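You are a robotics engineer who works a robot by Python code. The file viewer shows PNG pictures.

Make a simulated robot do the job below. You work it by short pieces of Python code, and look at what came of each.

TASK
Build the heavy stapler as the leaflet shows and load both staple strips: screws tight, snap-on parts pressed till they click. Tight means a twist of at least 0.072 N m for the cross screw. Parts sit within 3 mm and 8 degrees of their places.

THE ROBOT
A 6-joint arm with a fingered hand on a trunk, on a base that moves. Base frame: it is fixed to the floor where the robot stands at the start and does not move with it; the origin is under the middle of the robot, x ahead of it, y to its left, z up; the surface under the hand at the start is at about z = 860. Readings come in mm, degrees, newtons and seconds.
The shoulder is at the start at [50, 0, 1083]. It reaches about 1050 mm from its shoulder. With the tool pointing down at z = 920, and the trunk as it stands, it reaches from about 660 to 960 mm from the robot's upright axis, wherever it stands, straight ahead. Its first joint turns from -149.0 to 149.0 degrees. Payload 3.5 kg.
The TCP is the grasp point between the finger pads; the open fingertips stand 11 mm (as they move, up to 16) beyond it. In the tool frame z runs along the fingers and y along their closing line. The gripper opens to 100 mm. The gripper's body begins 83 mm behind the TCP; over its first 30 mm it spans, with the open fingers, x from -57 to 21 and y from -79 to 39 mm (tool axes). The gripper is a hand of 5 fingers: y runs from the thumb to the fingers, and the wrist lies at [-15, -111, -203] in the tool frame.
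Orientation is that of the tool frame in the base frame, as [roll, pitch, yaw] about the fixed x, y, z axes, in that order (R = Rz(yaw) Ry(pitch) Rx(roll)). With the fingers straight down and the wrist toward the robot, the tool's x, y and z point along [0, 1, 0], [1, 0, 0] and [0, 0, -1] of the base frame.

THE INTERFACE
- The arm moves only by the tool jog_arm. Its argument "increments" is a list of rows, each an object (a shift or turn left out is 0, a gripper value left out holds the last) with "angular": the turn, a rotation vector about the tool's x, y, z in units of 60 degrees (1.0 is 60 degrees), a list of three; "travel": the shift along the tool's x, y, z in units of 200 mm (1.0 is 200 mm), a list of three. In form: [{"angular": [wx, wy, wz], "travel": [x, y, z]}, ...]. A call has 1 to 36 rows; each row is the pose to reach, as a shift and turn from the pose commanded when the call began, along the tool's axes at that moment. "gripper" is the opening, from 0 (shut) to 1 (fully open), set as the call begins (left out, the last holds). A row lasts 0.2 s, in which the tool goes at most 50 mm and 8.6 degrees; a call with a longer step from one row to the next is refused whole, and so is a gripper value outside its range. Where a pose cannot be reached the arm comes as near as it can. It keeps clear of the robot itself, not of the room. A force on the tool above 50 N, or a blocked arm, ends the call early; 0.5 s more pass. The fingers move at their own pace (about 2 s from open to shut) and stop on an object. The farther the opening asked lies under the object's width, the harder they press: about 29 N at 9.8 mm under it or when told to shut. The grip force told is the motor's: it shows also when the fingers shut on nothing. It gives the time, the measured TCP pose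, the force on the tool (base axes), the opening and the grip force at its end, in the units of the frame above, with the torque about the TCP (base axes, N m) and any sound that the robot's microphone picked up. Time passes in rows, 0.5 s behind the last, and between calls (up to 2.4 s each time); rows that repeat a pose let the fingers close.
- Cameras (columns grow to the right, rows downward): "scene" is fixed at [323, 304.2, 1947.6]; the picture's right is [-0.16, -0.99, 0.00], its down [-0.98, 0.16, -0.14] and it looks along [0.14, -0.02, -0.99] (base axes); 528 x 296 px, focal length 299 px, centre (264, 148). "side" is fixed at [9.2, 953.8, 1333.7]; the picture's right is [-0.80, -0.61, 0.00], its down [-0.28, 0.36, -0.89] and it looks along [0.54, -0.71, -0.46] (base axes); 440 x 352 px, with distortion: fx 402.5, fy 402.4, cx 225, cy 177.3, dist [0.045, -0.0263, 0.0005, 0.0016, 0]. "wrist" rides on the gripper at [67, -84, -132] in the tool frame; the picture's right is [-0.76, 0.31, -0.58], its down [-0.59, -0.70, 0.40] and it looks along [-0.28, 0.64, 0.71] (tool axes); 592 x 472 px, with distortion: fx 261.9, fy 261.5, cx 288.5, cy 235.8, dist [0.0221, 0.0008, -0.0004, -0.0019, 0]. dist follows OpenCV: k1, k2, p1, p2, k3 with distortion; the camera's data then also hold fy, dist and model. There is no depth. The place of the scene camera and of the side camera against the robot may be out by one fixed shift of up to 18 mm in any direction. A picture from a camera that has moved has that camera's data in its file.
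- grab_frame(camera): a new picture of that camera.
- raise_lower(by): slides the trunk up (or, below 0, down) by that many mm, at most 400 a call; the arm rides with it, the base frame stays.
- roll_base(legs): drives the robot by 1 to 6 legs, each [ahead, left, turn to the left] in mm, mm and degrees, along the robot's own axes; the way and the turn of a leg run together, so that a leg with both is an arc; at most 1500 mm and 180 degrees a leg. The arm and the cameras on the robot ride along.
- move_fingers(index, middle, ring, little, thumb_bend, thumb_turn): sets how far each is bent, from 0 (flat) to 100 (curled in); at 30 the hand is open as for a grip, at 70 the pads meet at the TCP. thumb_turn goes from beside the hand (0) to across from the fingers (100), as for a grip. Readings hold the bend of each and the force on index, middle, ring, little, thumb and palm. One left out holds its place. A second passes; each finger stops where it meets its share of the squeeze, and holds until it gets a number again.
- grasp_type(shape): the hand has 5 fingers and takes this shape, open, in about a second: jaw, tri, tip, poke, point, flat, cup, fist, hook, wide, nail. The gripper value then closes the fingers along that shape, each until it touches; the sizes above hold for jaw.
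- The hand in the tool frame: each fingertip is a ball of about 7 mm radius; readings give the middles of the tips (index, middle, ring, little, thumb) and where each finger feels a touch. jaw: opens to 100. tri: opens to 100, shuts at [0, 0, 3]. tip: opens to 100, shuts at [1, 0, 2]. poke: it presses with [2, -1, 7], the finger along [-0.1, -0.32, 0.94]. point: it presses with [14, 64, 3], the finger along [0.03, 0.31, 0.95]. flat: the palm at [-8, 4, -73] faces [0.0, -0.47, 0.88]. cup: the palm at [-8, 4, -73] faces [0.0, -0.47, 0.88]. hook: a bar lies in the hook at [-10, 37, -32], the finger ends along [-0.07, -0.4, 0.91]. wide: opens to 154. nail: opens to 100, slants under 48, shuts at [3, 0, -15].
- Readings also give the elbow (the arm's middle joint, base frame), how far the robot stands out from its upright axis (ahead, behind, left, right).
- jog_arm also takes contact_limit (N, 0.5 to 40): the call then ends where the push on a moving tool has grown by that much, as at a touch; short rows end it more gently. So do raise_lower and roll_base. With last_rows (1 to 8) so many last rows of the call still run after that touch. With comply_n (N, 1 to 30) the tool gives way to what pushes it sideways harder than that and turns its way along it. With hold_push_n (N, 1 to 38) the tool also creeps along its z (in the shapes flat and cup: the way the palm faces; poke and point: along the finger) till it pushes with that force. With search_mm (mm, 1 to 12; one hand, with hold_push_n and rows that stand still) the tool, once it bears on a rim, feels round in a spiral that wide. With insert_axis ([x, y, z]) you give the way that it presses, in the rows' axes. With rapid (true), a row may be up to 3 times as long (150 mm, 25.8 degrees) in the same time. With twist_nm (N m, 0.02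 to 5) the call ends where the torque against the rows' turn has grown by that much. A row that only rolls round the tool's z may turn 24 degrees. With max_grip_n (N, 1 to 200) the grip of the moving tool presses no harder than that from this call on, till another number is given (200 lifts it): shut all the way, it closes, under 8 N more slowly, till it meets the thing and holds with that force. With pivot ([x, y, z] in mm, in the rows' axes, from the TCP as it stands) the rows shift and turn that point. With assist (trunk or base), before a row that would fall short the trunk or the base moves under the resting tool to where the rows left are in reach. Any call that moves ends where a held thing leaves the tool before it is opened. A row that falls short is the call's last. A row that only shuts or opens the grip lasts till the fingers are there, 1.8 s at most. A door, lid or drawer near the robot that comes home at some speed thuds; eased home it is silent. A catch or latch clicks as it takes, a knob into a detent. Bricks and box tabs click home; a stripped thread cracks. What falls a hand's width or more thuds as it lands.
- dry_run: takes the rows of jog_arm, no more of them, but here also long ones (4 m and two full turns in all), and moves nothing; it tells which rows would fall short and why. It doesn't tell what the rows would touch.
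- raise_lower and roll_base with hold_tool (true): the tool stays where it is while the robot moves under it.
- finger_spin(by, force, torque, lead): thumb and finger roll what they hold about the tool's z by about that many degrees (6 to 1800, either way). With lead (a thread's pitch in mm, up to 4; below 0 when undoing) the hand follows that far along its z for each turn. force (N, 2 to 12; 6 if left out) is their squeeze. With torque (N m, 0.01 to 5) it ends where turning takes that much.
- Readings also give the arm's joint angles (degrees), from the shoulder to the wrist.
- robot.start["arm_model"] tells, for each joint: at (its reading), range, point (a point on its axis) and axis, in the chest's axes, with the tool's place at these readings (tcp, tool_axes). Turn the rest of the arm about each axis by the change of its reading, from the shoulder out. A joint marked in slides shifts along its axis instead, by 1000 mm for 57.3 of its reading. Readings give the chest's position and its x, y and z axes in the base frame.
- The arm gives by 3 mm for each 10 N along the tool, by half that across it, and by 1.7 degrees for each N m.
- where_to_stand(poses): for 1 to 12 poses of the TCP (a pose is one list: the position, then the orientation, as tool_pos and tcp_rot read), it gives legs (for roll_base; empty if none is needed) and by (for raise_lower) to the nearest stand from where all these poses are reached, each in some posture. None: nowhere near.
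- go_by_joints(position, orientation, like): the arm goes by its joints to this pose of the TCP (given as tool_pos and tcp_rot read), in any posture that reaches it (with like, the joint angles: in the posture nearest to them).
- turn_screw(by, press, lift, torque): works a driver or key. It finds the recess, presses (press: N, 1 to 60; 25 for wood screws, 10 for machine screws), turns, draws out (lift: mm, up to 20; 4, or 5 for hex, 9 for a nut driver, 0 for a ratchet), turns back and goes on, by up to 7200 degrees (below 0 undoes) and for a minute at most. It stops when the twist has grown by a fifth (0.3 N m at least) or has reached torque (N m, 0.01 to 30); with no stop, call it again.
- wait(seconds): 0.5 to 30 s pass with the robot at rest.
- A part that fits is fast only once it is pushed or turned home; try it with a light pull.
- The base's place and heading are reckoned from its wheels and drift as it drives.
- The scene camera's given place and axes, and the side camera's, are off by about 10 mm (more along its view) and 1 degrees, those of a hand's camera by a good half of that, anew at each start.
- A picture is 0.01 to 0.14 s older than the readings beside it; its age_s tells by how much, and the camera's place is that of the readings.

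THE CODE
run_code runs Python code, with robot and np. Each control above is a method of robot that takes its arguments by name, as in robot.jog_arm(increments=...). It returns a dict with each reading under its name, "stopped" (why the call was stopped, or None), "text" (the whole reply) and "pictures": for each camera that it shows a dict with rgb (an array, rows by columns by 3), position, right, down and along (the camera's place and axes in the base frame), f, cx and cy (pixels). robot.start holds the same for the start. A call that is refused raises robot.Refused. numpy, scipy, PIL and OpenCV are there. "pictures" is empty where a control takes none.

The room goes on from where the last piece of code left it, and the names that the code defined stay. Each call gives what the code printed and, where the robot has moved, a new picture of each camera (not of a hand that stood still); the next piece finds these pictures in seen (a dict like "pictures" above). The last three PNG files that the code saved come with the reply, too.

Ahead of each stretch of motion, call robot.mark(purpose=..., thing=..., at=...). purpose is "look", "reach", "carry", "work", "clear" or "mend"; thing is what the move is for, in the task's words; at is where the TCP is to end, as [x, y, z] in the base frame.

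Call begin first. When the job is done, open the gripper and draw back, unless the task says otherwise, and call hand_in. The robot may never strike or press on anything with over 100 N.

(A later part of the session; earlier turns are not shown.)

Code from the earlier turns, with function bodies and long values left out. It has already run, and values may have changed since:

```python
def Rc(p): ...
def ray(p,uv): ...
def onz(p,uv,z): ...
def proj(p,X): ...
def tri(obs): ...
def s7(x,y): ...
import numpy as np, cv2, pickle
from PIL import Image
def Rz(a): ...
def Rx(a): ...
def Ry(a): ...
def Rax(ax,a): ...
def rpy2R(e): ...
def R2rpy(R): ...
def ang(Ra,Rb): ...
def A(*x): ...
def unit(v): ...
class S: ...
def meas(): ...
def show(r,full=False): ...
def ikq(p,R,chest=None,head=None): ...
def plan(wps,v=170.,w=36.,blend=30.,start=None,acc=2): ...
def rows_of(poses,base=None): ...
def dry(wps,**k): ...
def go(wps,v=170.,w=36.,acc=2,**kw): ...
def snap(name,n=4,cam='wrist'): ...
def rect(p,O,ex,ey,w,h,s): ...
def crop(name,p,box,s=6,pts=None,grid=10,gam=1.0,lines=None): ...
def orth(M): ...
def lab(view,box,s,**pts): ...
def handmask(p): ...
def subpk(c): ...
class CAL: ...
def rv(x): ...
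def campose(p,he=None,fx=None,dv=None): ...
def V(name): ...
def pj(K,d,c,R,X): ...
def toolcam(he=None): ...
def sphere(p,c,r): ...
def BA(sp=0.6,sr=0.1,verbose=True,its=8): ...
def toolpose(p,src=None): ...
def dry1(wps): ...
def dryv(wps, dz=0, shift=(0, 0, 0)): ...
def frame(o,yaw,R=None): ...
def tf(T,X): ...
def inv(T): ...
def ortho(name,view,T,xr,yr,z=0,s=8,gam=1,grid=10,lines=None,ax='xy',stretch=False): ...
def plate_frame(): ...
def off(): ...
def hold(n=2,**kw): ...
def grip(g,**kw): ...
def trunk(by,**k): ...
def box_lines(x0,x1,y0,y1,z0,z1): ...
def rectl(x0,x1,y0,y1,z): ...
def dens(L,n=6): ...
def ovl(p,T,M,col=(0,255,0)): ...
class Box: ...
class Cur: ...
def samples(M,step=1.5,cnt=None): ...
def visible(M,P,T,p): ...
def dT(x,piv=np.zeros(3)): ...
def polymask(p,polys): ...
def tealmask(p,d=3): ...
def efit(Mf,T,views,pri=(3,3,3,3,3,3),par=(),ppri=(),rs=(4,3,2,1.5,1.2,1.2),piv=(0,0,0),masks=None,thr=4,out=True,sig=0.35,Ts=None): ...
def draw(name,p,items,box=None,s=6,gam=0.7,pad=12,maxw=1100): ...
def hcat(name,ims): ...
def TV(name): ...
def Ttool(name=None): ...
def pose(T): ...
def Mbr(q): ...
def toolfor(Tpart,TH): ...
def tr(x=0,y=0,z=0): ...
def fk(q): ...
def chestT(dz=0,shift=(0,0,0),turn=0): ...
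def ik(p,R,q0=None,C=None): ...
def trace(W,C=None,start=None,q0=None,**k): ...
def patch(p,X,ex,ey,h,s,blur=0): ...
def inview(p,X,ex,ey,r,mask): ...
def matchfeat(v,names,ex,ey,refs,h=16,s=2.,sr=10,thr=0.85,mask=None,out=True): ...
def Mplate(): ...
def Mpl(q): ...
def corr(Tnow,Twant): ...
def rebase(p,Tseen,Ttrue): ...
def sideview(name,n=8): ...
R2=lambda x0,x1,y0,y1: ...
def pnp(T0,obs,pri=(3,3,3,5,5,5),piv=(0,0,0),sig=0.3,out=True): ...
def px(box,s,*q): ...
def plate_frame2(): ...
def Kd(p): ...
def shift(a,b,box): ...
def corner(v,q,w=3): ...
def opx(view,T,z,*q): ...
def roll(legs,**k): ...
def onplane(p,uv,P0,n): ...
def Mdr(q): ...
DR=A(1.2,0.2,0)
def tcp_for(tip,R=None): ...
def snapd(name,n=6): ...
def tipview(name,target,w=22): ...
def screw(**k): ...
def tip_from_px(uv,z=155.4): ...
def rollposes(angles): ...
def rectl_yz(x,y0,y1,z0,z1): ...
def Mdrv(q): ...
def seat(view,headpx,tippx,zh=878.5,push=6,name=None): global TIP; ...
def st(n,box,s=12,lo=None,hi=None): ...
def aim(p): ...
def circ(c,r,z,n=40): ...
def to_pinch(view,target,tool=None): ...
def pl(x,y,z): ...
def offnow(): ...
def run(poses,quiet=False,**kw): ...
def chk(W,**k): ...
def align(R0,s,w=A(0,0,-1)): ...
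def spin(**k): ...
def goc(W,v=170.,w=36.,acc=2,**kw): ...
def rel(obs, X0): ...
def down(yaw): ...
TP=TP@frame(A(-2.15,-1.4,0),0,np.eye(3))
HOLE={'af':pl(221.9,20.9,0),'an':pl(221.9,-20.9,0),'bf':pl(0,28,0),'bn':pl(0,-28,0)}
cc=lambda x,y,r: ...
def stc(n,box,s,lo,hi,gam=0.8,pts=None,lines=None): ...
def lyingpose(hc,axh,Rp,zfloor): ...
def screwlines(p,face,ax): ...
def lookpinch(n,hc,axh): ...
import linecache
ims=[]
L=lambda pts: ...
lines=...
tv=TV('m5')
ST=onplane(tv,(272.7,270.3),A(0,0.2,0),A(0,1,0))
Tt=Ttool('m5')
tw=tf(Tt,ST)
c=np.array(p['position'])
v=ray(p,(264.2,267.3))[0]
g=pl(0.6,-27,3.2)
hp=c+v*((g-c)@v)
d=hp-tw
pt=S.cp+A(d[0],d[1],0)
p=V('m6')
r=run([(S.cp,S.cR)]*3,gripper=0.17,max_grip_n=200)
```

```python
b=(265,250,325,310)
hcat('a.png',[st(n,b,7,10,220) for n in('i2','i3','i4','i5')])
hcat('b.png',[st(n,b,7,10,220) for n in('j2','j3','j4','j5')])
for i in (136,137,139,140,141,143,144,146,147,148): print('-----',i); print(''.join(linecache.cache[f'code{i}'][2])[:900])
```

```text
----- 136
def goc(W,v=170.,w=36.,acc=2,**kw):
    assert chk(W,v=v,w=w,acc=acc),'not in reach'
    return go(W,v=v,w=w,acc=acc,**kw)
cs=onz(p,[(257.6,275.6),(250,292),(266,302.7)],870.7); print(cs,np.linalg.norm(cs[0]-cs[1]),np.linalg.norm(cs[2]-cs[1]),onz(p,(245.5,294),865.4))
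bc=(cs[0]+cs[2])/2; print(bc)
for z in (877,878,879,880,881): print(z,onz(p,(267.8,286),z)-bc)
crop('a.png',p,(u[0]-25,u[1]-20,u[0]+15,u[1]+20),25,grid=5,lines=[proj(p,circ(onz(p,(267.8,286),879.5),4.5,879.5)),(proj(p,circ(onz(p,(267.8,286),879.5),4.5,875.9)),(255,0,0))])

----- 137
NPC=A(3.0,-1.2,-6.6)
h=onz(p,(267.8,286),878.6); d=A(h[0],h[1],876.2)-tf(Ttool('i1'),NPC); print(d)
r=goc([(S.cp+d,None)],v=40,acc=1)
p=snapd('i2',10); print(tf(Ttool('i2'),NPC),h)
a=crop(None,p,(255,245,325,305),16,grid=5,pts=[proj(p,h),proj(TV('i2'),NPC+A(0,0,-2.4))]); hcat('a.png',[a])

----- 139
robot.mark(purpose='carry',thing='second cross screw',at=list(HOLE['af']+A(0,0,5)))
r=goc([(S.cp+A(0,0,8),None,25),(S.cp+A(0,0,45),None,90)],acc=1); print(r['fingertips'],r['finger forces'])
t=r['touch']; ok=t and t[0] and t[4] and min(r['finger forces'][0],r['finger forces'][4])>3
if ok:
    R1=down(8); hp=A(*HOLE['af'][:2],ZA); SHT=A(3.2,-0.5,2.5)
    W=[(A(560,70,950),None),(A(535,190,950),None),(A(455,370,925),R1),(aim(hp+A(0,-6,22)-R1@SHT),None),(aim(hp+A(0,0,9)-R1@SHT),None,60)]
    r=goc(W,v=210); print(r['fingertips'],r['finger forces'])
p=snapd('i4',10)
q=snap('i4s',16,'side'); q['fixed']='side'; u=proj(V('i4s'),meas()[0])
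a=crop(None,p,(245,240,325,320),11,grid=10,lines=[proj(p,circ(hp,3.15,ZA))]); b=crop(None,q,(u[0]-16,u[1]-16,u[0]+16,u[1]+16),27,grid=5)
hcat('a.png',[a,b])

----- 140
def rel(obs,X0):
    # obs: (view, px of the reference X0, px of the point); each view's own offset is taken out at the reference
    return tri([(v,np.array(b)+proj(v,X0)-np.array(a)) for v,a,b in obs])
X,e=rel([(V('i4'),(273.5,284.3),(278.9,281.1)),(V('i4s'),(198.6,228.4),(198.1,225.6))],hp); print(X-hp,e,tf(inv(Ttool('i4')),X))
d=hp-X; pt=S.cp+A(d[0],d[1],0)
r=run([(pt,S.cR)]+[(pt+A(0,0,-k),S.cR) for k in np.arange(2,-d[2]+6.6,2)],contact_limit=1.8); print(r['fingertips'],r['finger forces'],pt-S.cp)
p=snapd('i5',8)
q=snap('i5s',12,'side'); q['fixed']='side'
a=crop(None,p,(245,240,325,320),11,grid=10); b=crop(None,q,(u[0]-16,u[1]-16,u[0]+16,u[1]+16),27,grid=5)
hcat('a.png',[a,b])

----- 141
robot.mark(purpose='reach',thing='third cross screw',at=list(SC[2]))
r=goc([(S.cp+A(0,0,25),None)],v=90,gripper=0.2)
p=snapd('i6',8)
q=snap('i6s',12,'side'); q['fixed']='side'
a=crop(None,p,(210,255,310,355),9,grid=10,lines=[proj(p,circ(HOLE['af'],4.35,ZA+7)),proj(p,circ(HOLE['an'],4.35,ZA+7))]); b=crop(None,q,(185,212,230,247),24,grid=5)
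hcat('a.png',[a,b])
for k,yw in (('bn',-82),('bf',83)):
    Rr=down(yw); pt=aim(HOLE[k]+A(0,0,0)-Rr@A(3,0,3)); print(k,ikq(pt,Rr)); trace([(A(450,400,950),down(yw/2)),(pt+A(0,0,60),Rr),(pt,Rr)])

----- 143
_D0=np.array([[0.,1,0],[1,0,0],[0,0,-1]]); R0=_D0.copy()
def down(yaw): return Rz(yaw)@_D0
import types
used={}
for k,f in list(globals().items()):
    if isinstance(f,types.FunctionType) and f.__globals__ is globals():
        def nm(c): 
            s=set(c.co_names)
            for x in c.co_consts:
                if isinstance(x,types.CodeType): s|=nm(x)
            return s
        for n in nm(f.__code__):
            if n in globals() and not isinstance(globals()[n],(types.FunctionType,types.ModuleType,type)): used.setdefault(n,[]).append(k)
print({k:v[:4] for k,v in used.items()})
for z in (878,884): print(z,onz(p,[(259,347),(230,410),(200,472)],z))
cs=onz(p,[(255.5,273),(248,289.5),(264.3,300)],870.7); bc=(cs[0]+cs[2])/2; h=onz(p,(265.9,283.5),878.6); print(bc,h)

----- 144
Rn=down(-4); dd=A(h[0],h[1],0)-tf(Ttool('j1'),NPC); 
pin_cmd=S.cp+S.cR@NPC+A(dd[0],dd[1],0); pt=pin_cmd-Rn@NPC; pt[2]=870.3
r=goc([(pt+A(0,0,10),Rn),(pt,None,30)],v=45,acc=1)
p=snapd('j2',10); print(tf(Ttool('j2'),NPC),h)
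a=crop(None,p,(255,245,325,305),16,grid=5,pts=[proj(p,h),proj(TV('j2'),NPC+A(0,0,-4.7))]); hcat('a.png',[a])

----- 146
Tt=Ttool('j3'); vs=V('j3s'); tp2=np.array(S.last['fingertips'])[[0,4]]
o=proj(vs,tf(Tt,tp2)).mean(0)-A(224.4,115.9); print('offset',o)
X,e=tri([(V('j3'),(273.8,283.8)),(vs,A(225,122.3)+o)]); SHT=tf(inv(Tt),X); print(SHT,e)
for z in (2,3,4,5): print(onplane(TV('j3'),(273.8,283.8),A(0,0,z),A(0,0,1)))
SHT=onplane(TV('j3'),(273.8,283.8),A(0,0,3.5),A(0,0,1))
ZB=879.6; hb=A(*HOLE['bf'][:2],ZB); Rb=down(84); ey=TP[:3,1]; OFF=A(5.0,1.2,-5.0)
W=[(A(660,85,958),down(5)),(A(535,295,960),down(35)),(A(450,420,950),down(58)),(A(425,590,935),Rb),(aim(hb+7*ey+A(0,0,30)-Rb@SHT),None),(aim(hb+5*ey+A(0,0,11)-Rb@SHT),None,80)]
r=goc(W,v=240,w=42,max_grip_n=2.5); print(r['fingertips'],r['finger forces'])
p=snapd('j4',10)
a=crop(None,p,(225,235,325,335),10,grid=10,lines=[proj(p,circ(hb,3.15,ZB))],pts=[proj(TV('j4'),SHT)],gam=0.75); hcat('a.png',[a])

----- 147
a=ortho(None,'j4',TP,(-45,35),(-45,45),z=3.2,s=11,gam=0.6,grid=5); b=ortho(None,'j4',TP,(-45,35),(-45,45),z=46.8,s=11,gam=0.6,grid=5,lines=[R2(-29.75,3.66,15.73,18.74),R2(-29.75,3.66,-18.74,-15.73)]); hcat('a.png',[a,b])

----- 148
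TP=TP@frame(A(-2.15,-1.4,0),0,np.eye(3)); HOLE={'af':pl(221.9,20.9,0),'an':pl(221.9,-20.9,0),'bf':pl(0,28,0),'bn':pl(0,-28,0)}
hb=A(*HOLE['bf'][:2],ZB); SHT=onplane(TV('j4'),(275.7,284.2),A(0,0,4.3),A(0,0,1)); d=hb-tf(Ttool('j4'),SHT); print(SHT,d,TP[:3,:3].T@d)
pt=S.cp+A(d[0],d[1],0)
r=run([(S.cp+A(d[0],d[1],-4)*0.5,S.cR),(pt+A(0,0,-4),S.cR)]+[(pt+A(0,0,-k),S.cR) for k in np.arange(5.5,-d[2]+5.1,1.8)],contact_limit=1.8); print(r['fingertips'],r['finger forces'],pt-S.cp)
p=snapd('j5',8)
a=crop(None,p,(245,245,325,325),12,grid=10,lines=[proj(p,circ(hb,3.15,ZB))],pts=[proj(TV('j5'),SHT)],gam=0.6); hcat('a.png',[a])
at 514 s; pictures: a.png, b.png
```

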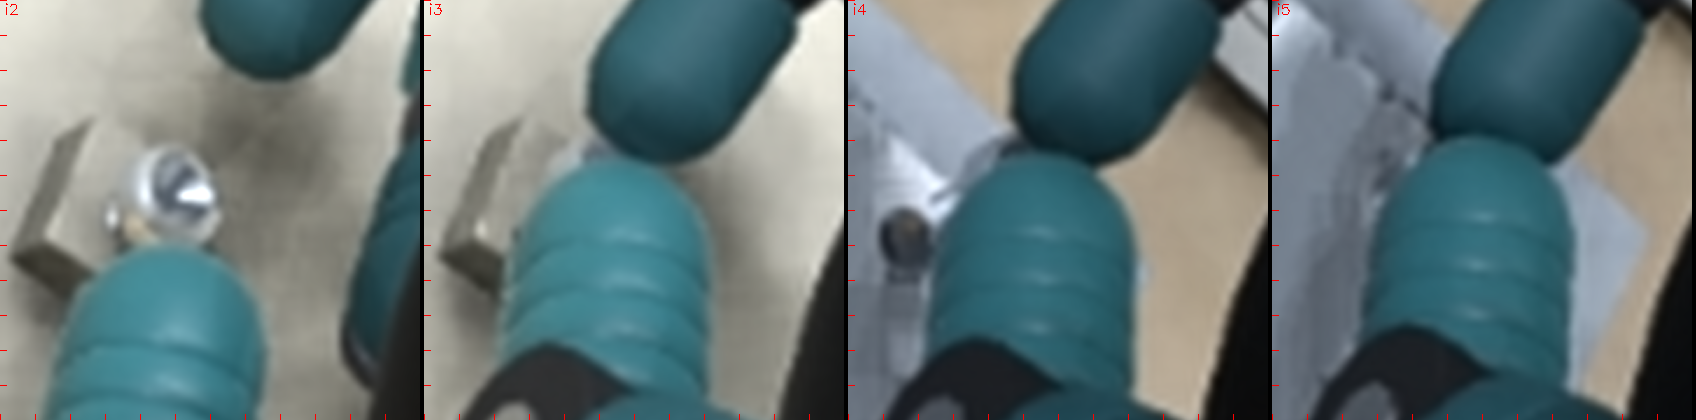

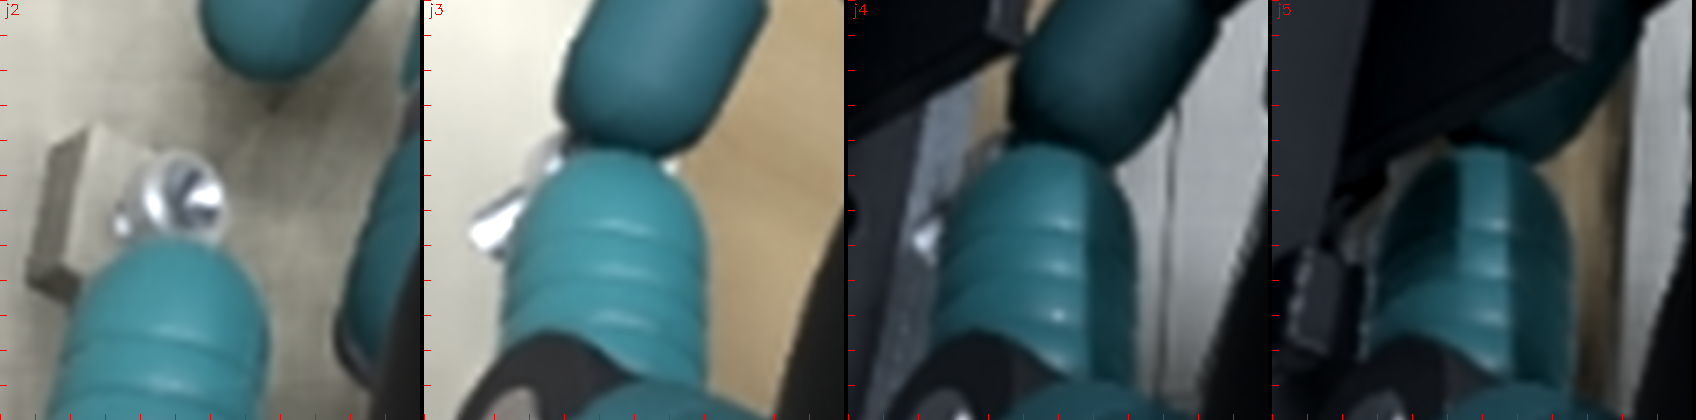

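```python
b=(250,255,310,315)
hcat('a.png',[st(n,b,7,10,220) for n in('g2','g3','g4','g5')])
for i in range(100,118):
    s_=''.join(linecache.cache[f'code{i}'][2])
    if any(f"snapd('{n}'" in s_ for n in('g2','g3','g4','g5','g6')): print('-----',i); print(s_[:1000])
p=V('j4'); Image.fromarray(stc('j4',(130,150,370,390),4,5,200,gam=0.7)).save('b.png')
```

```text
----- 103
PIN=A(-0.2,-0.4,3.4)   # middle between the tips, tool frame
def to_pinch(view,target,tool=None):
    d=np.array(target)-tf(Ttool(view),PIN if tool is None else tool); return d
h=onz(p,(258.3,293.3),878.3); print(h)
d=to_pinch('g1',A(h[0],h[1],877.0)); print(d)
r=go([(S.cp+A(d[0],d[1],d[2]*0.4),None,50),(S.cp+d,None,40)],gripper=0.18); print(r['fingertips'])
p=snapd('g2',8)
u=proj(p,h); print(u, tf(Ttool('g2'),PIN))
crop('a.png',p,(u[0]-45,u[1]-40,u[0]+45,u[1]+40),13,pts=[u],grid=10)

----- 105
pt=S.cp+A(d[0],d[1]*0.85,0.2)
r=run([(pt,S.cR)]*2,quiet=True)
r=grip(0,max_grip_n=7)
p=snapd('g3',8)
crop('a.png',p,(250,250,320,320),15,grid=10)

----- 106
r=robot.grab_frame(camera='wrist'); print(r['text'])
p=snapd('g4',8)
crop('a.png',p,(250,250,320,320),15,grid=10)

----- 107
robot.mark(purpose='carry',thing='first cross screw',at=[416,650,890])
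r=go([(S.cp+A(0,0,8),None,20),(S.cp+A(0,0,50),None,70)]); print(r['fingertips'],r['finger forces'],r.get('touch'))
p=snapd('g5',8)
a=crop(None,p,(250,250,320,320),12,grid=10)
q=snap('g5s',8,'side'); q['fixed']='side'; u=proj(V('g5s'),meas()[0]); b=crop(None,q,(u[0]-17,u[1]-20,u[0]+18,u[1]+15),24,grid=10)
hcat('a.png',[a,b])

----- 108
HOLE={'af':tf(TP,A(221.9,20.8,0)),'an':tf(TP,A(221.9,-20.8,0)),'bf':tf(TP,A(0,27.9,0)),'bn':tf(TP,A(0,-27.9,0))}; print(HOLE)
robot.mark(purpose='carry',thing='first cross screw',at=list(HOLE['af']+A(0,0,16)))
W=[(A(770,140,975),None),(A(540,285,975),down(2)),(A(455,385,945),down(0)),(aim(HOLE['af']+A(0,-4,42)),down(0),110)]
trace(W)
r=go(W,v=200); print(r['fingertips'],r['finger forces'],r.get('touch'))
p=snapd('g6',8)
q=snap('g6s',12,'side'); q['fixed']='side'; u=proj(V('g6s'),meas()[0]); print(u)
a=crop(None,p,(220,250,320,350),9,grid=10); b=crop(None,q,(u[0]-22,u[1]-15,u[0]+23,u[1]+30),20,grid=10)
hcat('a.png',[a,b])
at 514 s; pictures: a.png, b.png
```

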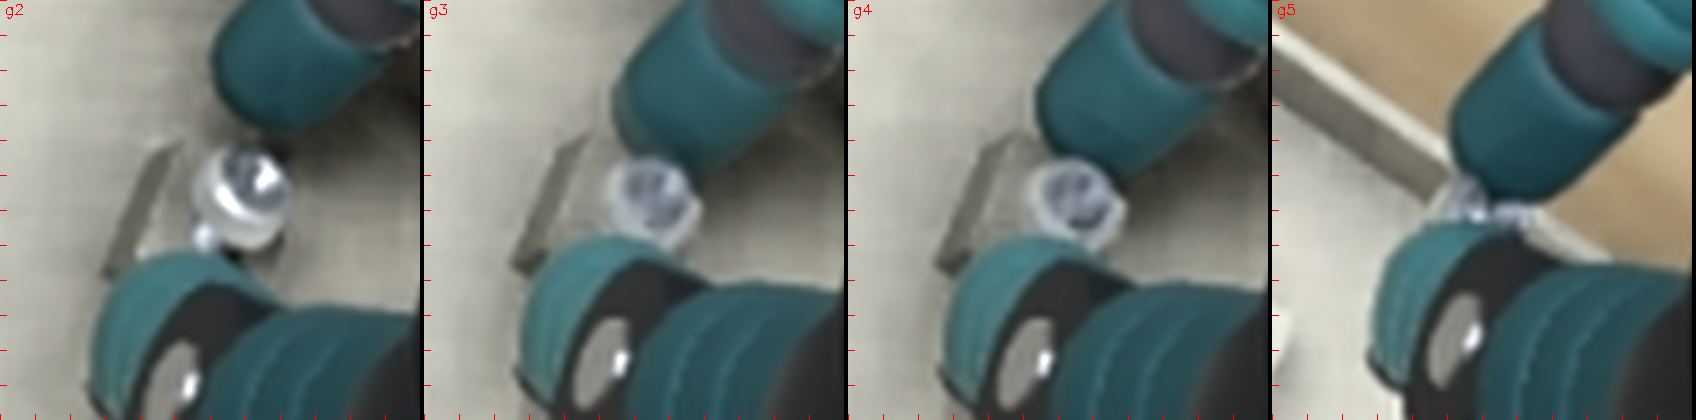

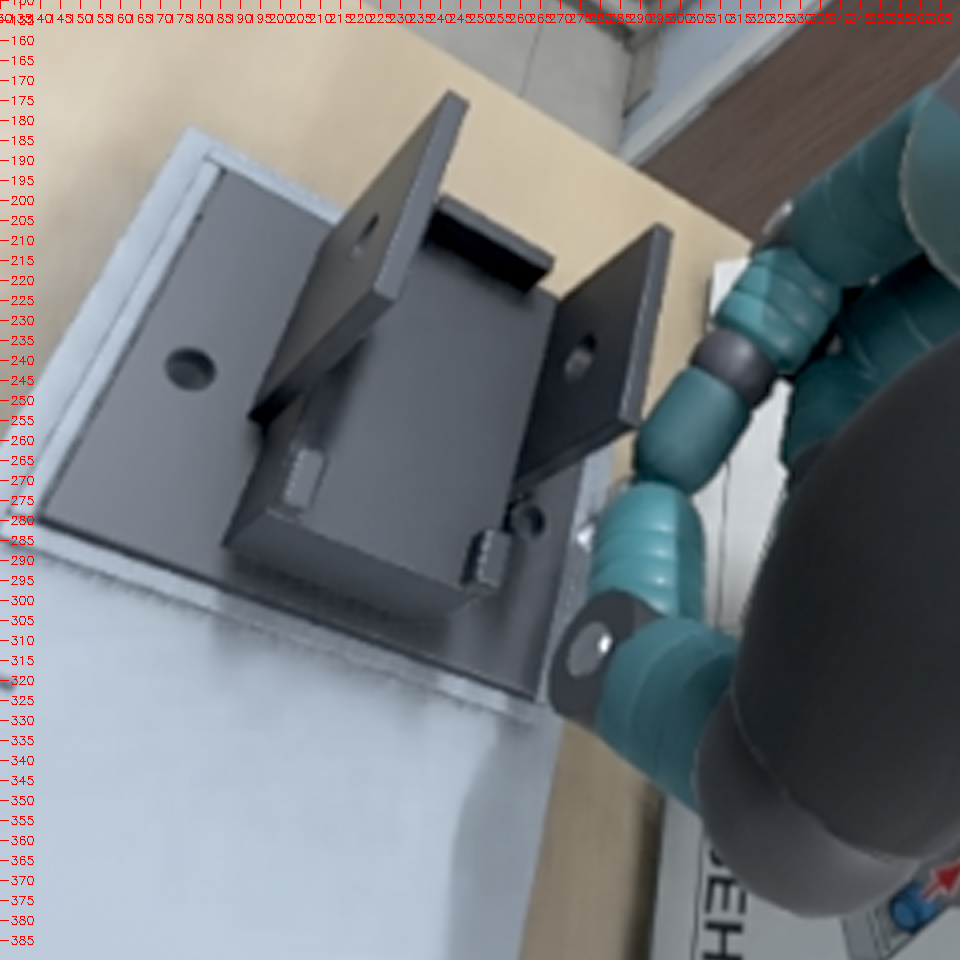

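```python
ex,ey=TP[:3,0],TP[:3,1]
p1=S.cp-14*ey+A(0,0,12); p2=S.cp-22*ey+25*ex+A(0,0,55)
Rs2=down(-33); s2=A(815.4,66,877); BT=A(0.8,-0.5,2.3)
OFFt=A(5,0,-3.5)
hov=s2+A(0,0,20)-Rs2@BT-OFFt-DR
W2=[(A(450,410,965),down(30)),(A(545,280,975),down(10)),(A(740,105,965),down(-25)),(hov+A(-6,4,25),Rs2),(hov,Rs2,70)]
r=goc([(p1,None,60),(p2,down(80)@Ry(-38))],v=120,w=40)
snapd('m8',6); q=snap('m8s',8,'side'); q['fixed']='side'
r=robot.grasp_type(shape='tip'); S.last=r
trace(W2,w=40,q0=np.array(S.last['joint angles'])); print(chk(W2),ikq(hov-A(0,0,20),Rs2))
u=proj(V('m8'),HOLE['bn']); us=proj(V('m8s'),HOLE['bn'])
hcat('a.png',[st('m8',(int(u[0])-30,int(u[1])-30,int(u[0])+30,int(u[1])+30),12,0,200),st('m8s',(int(us[0])-18,int(us[1])-22,int(us[0])+18,int(us[1])+14),20,0,200)])
```

```text
t 516.4 pos [345.3, 645.3, 940.1] rot [-179.2, 37.7, 170.5] F [-0.1, -0.4, -0.7] T [0.02, 0.01, 0.01] w 17.1 gf 0.0 stop None
    joints allow a turn about the tool's z of: [180.0, -160.0]
    meas-cmd [ 2.39  2.23 -4.3 ] [-0.57  0.4   0.01] q [-57.6, 82.5, 0.0, 3.6, -22.8, -35.5, -22.6] chest z 1182.1
n 27 min [-57.   82.9   0.    0.7 -24.1 -56.6 -20.8] max [ -0.8  89.4   0.   17.3  -0.2 -35.6  42.7] end [ -0.8  84.4   0.   17.3 -24.1 -54.9  42.7] bad []
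True {'L': 785, 'el': np.float64(-7.0), 'az': np.float64(0.7), 'j6': np.float64(53.6), 'ok': True}
at 517 s; pictures: scene, wrist, side, a.png
```

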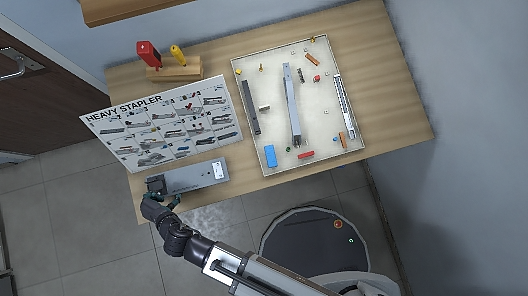

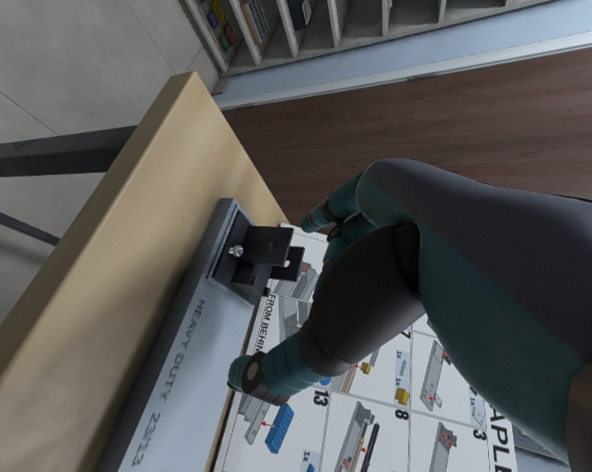

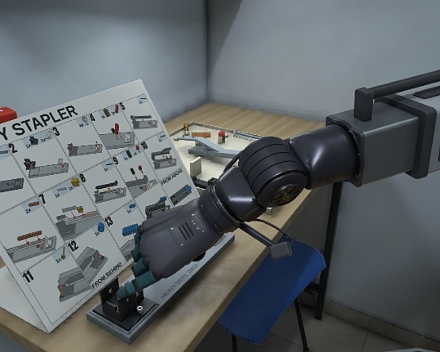

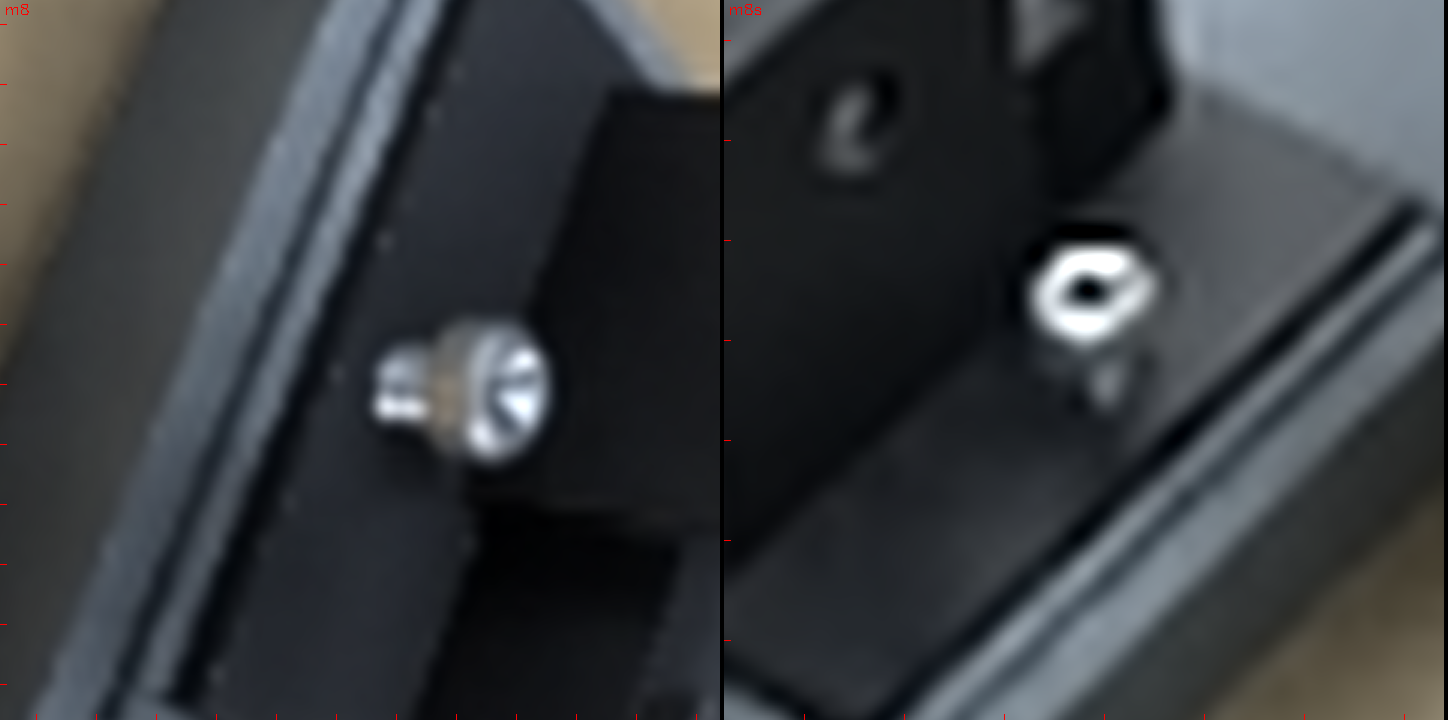

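```python
robot.mark(purpose='reach',thing='fourth cross screw',at=s2.tolist())
r=goc(W2,v=220,w=40,gripper=0.14)
snapd('n1',8); p=V('n1'); Tt=Ttool('n1'); print(S.last['fingertips'])
u=proj(p,A(815.4,66,878.6)); print(u)
hcat('a.png',[stc('n1',(int(u[0])-45,int(u[1])-40,int(u[0])+35,int(u[1])+35),14,20,240,gam=1,pts=[u])])
```

```text
t 522.5 pos [813.9, 66.8, 901.2] rot [-180.0, 0.4, 57.3] F [0.4, 0.6, -1.2] T [0.02, 0.0, -0.01] w 14.1 gf 0.0 stop None
    joints allow a turn about the tool's z of: [20.0, -70.0]
    meas-cmd [ 4.72  1.94 -1.6 ] [-0.34  0.22  0.3 ] q [-1.0, 84.2, 0.0, 17.7, -24.5, -55.0, 42.8] chest z 1181.7
[[1.0, 14.8, 2.6], [-8.3, -12.0, -33.2], [-23.5, -16.4, -41.6], [-32.5, -16.0, -49.0], [0.0, -15.3, 3.1]]
[268.01 291.45]
at 522 s; pictures: scene, wrist, side, a.png
```

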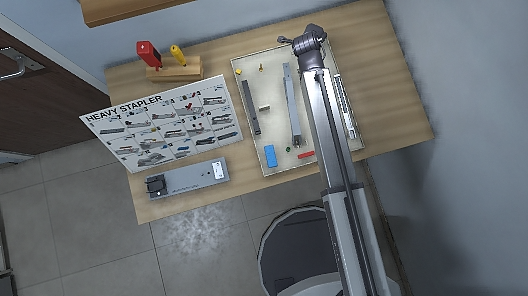

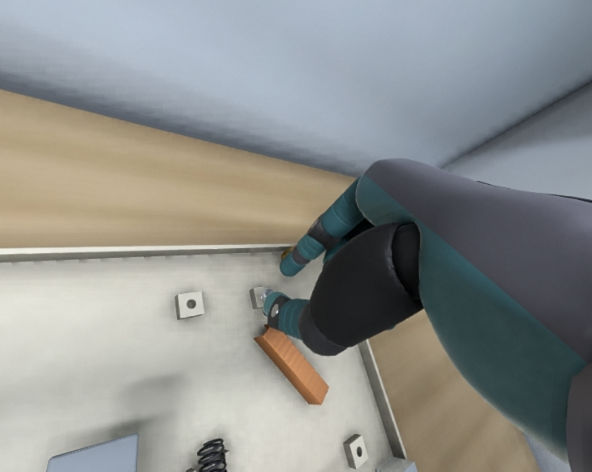

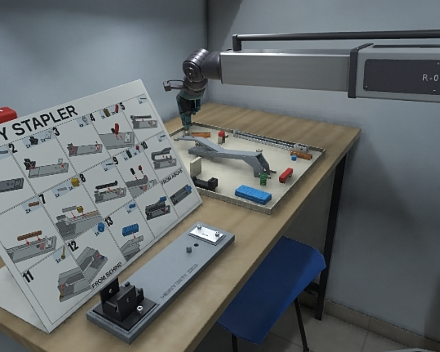

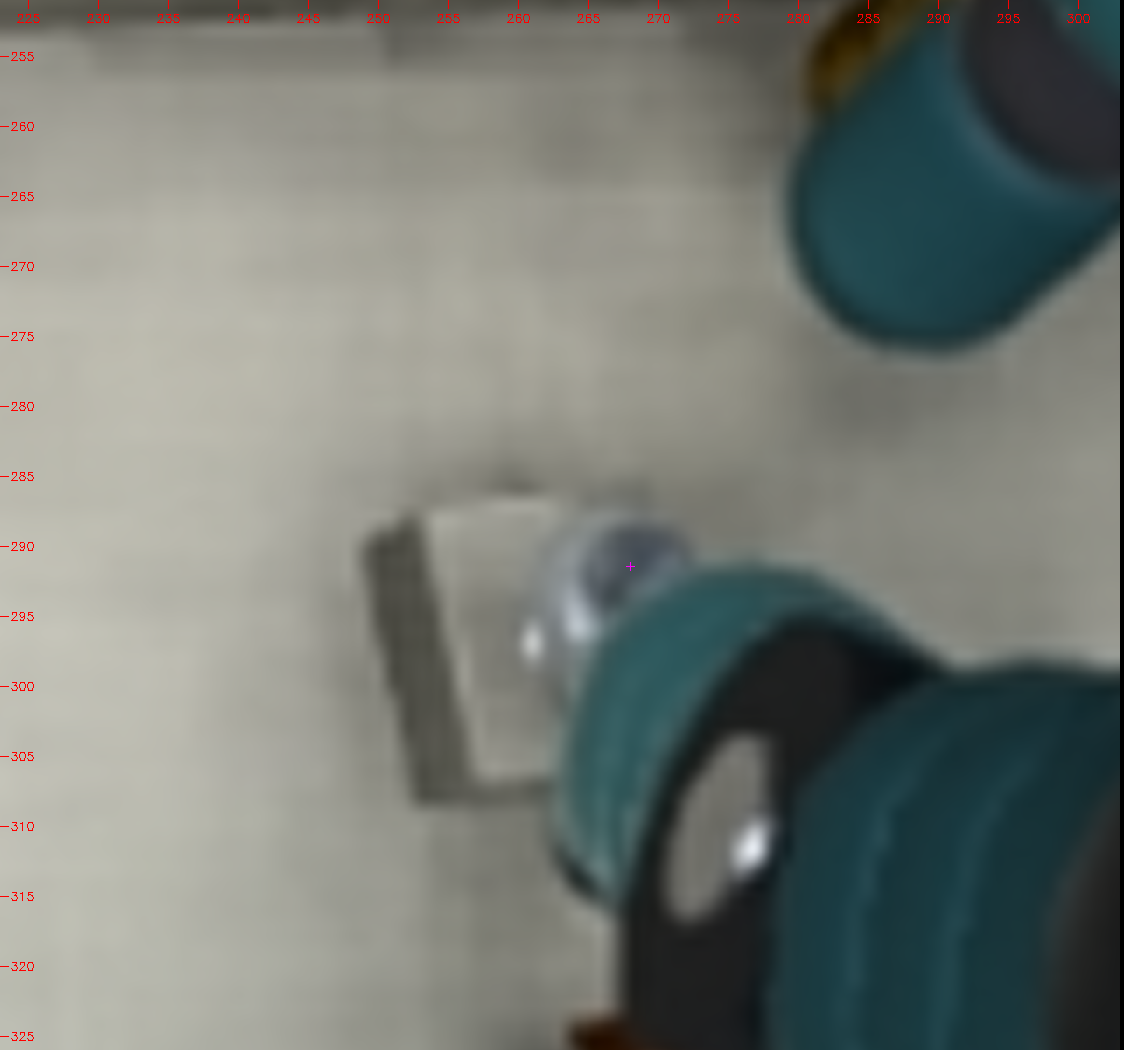

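```python
I4=np.eye(4)
a=ortho(None,'n1',I4,(770,850),(35,135),z=870.7,s=9,grid=10); b_=ortho(None,'n1',I4,(770,850),(35,135),z=876,s=9,grid=10)
hcat('a.png',[a,b_])
print(onz(p,(268.5,292.3),878.6),onz(p,[(253.5,287.8),(257,307)],870.7),onz(p,[(249,290),(252.7,308.3)],865.4))
for yw in (-33,-10,0,5): print(yw,ikq(A(810,66,883),down(yw)))
```

```text
[814.81  65.68 878.6 ] [[819.98  72.48 870.7 ]
 [806.63  71.2  870.7 ]] [[819.76  73.2  865.4 ]
 [806.82  71.58 865.4 ]]
-33 {'L': 785, 'el': np.float64(-7.0), 'az': np.float64(0.9), 'j6': np.float64(53.7), 'ok': True}
-10 {'L': 775, 'el': np.float64(-7.1), 'az': np.float64(-2.3), 'j6': np.float64(46.4), 'ok': True}
0 {'L': 777, 'el': np.float64(-7.1), 'az': np.float64(-3.8), 'j6': np.float64(46.1), 'ok': True}
5 {'L': 779, 'el': np.float64(-7.1), 'az': np.float64(-4.5), 'j6': np.float64(46.6), 'ok': True}
at 522 s; pictures: a.png
```

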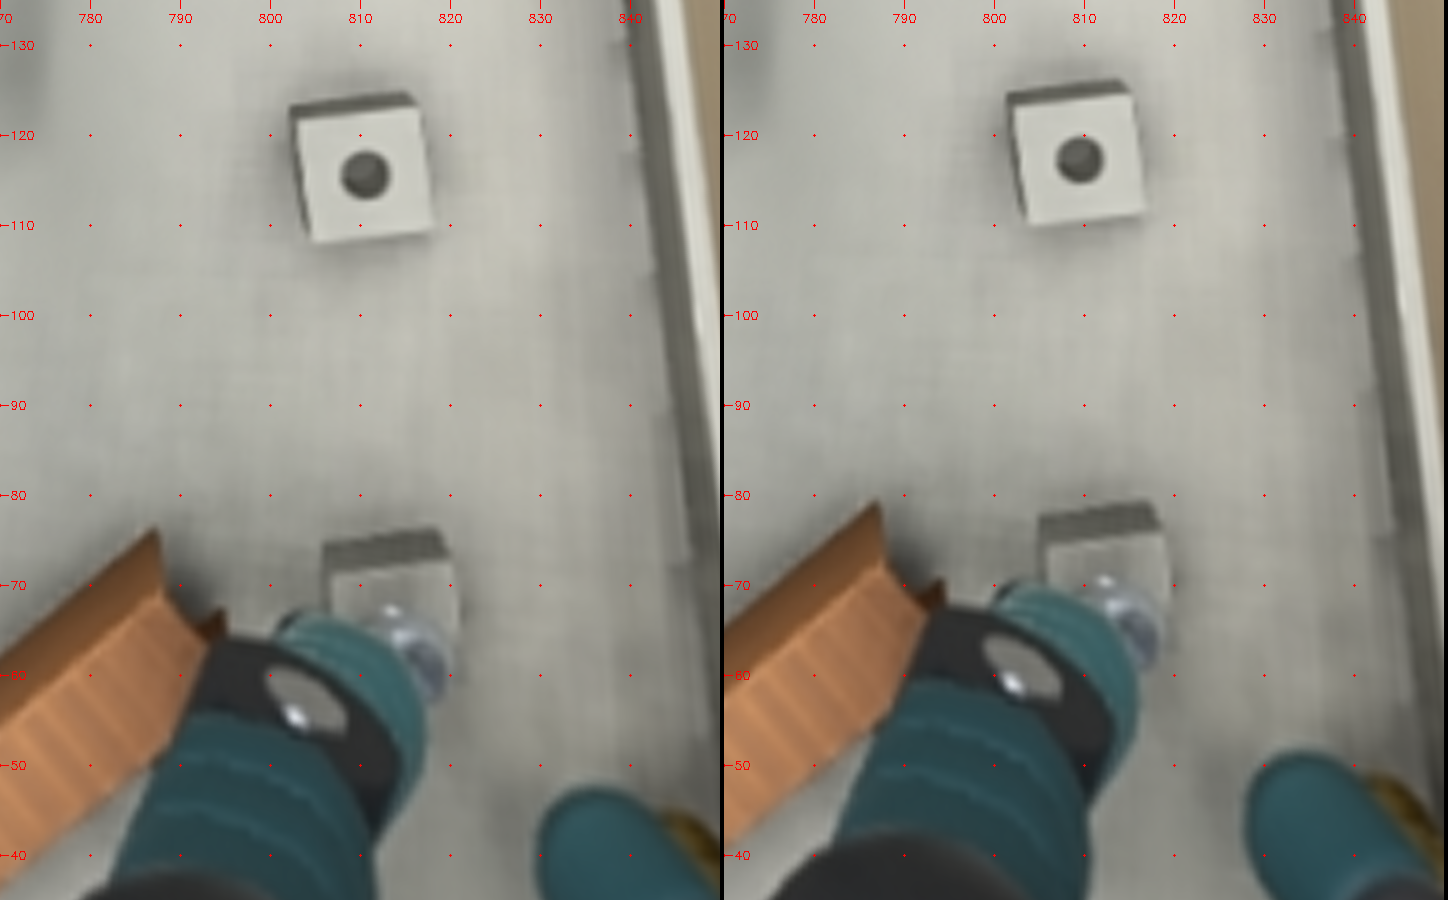

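```python
Tt=Ttool('n1'); h=A(814.6,65.5,878.6); Rn=down(-25); BT=A(0.7,-0.4,2.7)
pt=S.cp+(A(h[0],h[1],883.5)-Rn@BT-Tt[:3,3])
r=goc([(pt,Rn)],v=40,acc=1,gripper=0.12)
r=run([(pt,Rn)]*3+[(pt+A(0,0,-k),Rn) for k in np.r_[1.5,3,4,np.arange(4.7,9,0.7)]],contact_limit=1.2)
snapd('n2',8); p=V('n2'); Tt=Ttool('n2'); t=np.array(S.last['fingertips']); print(t[[0,4]],S.last['finger forces'])
print('balls',tf(Tt,t[0]),tf(Tt,t[4]),'head',tf(inv(Tt),h))
hcat('a.png',[stc('n2',(255,255,310,310),18,20,240,gam=1,pts=[proj(p,h)],lines=[proj(p,circ(h,4.35,878.6))])])
```

```text
t 523.6 pos [813.2, 64.9, 885.7] rot [179.9, 0.7, 64.9] F [0.0, 0.4, -0.1] T [0.02, 0.0, 0.01] w 10.5 gf 0.0 stop None
    joints allow a turn about the tool's z of: [30.0, -60.0]
    meas-cmd [ 4.68  2.17 -1.8 ] [-0.68  0.21 -0.1 ] q [0.1, 83.0, 0.0, 17.4, -20.0, -50.6, 33.2] chest z 1181.7
t 526.3 pos [812.3, 64.8, 879.7] rot [179.9, 0.6, 64.9] F [0.0, 0.1, 1.5] T [0.02, 0.01, 0.04] w 12.3 gf 0.1 stop stopped in row 11: the force on the tool changed by as much as was asked; the commanded pose now lies on the row's line, as far along as the tool got
    touch: [[-0.4, 9.7, 7.4], -, -, -, [2.8, -8.7, 7.0]] | joints allow a turn about the tool's z of: [30.0, -60.0] | stopped in row 11: the force on the tool changed by as much as was asked; the commanded pose now lies on the row's line, as far along as the tool got
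    meas-cmd [ 3.   2.3 -4. ] [-0.59  0.16 -0.1 ] q [0.1, 82.6, 0.0, 17.4, -20.1, -50.2, 33.4] chest z 1181.7
[[  0.8  13.3   2.5]
 [  0.1 -13.6   2.9]] [0.6, 0.1, 0.0, 0.0, 1.1, 0.0]
balls [825.87  60.06 877.54] [801.21  70.84 877.13] head [0.93 0.79 1.43]
at 526 s; pictures: scene, wrist, side, a.png
```

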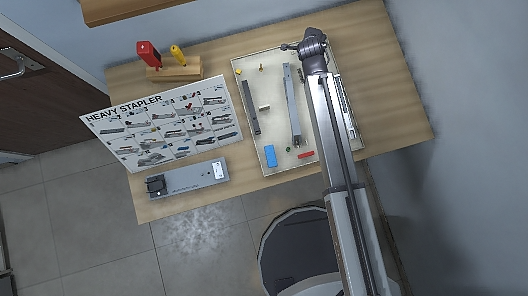

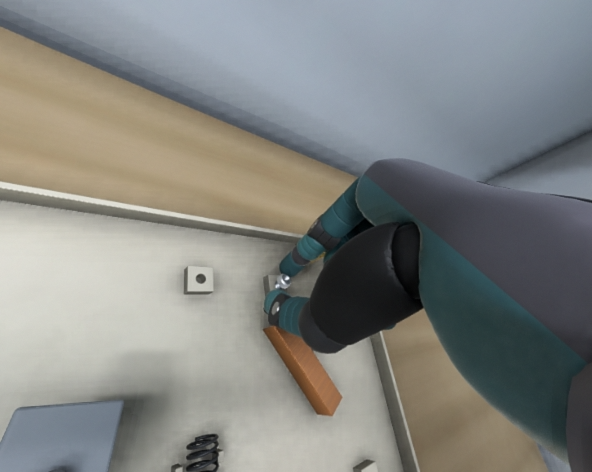

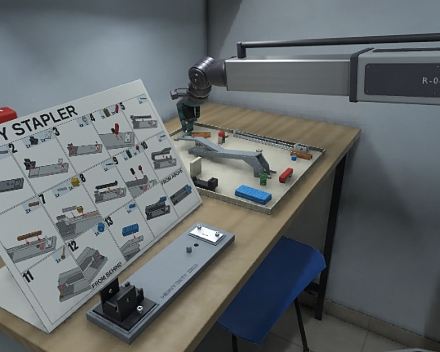

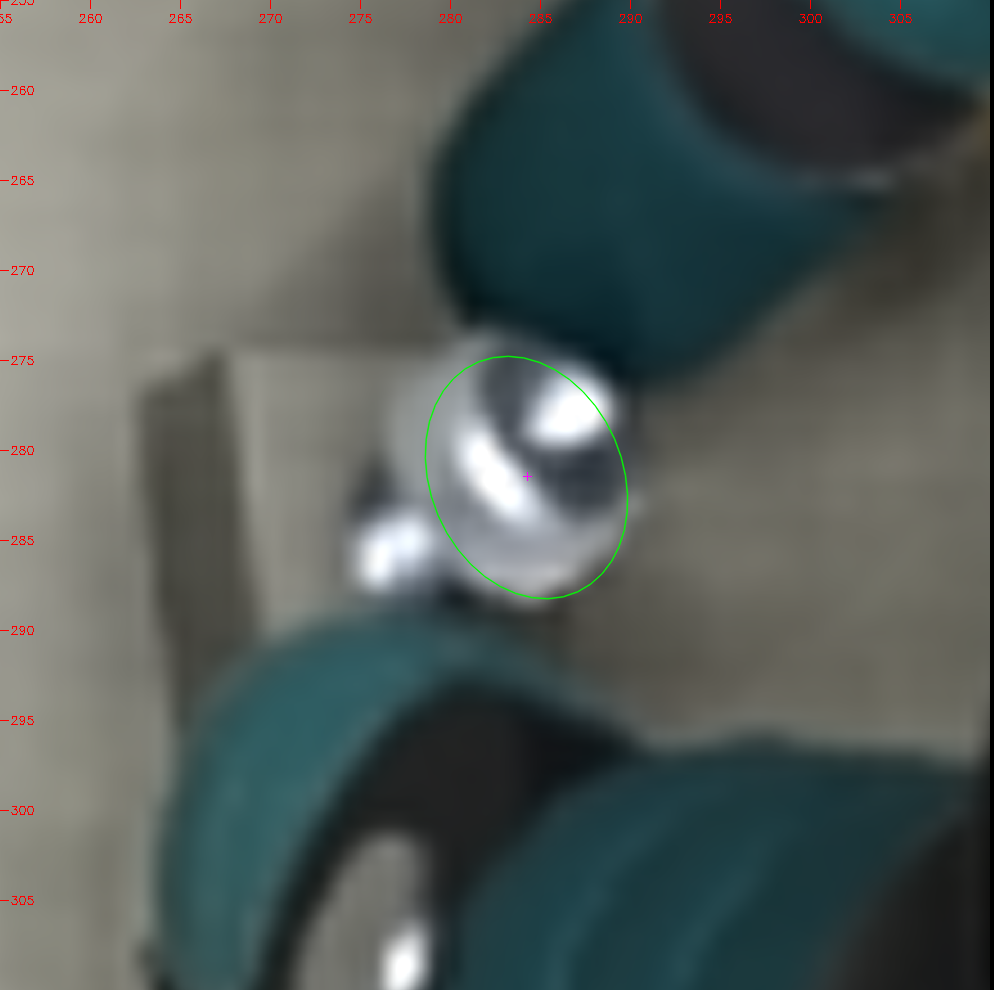

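```python
ht=onplane(TV('n2'),(285.5,279.3),A(0,0,-0.7),A(0,0,1)); print(ht)
pt=S.cp+S.cR@A(np.clip(ht[0]-1.2,-1,1),np.clip(ht[1],-1,1),-1.5)
r=run([(pt,Rn)]*2,quiet=True)
r=run([(pt,Rn)]*9,gripper=0,max_grip_n=5)
t=np.array(S.last['fingertips']); print(t[[0,4]],S.last['finger forces'])
snapd('n3',2)
ff=S.last['finger forces']
if ff[0]>1 and ff[4]>1:
    robot.mark(purpose='carry',thing='fourth cross screw',at=pl(0,28,12).tolist())
    r=go([(S.cp+A(0,0,8),None,25),(S.cp+A(0,0,25),None,60)],acc=1)
t=np.array(S.last['fingertips']); print(t[[0,4]],S.last['finger forces'])
snapd('n4',3)
b=(255,255,310,310)
hcat('a.png',[stc('n3',b,14,20,240,gam=1),stc('n4',b,14,20,240,gam=1)])
```

```text
[ 1.71  1.2  -0.7 ]
t 529.7 pos [813.5, 64.9, 882.4] rot [-180.0, 0.6, 64.9] F [-1.0, 0.4, 2.1] T [0.0, -0.02, 0.01] w 17.0 gf 5.7 stop None
    mean force: [-0.93, 0.42, 1.6] | touch: [[1.5, 5.7, 3.1], -, -, -, [-0.4, -5.4, 4.8]] | joints allow a turn about the tool's z of: [30.0, -60.0]
    meas-cmd [ 3.08  2.36 -2.8 ] [-0.54  0.25 -0.1 ] q [0.1, 82.8, 0.0, 17.5, -20.0, -50.4, 33.3] chest z 1181.7
[[ 1.1  9.6  2. ]
 [-0.1 -8.5  2.1]] [3.1, 0.0, 0.0, 0.0, 5.3, 0.0]
t 531.0 pos [813.4, 64.7, 891.9] rot [-180.0, 0.6, 64.9] F [-0.1, 0.2, -0.1] T [-0.02, 0.01, -0.05] w 3.8 gf 3.7 stop stopped in row 5: the held thing left the tool; the commanded pose is now the measured one
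    joints allow a turn about the tool's z of: [30.0, -60.0] | stopped in row 5: the held thing left the tool; the commanded pose is now the measured one
    meas-cmd [ 3.   2.3 -4. ] [-0.54  0.25 -0.1 ] q [0.1, 83.6, 0.0, 17.4, -19.8, -51.1, 32.9] chest z 1181.7
[[ 1.8  7.4  1.8]
 [ 1.  -6.1  1.8]] [0.0, 0.0, 0.1, 0.0, 0.0, 0.1]
at 531 s; pictures: scene, wrist, side, a.png
```

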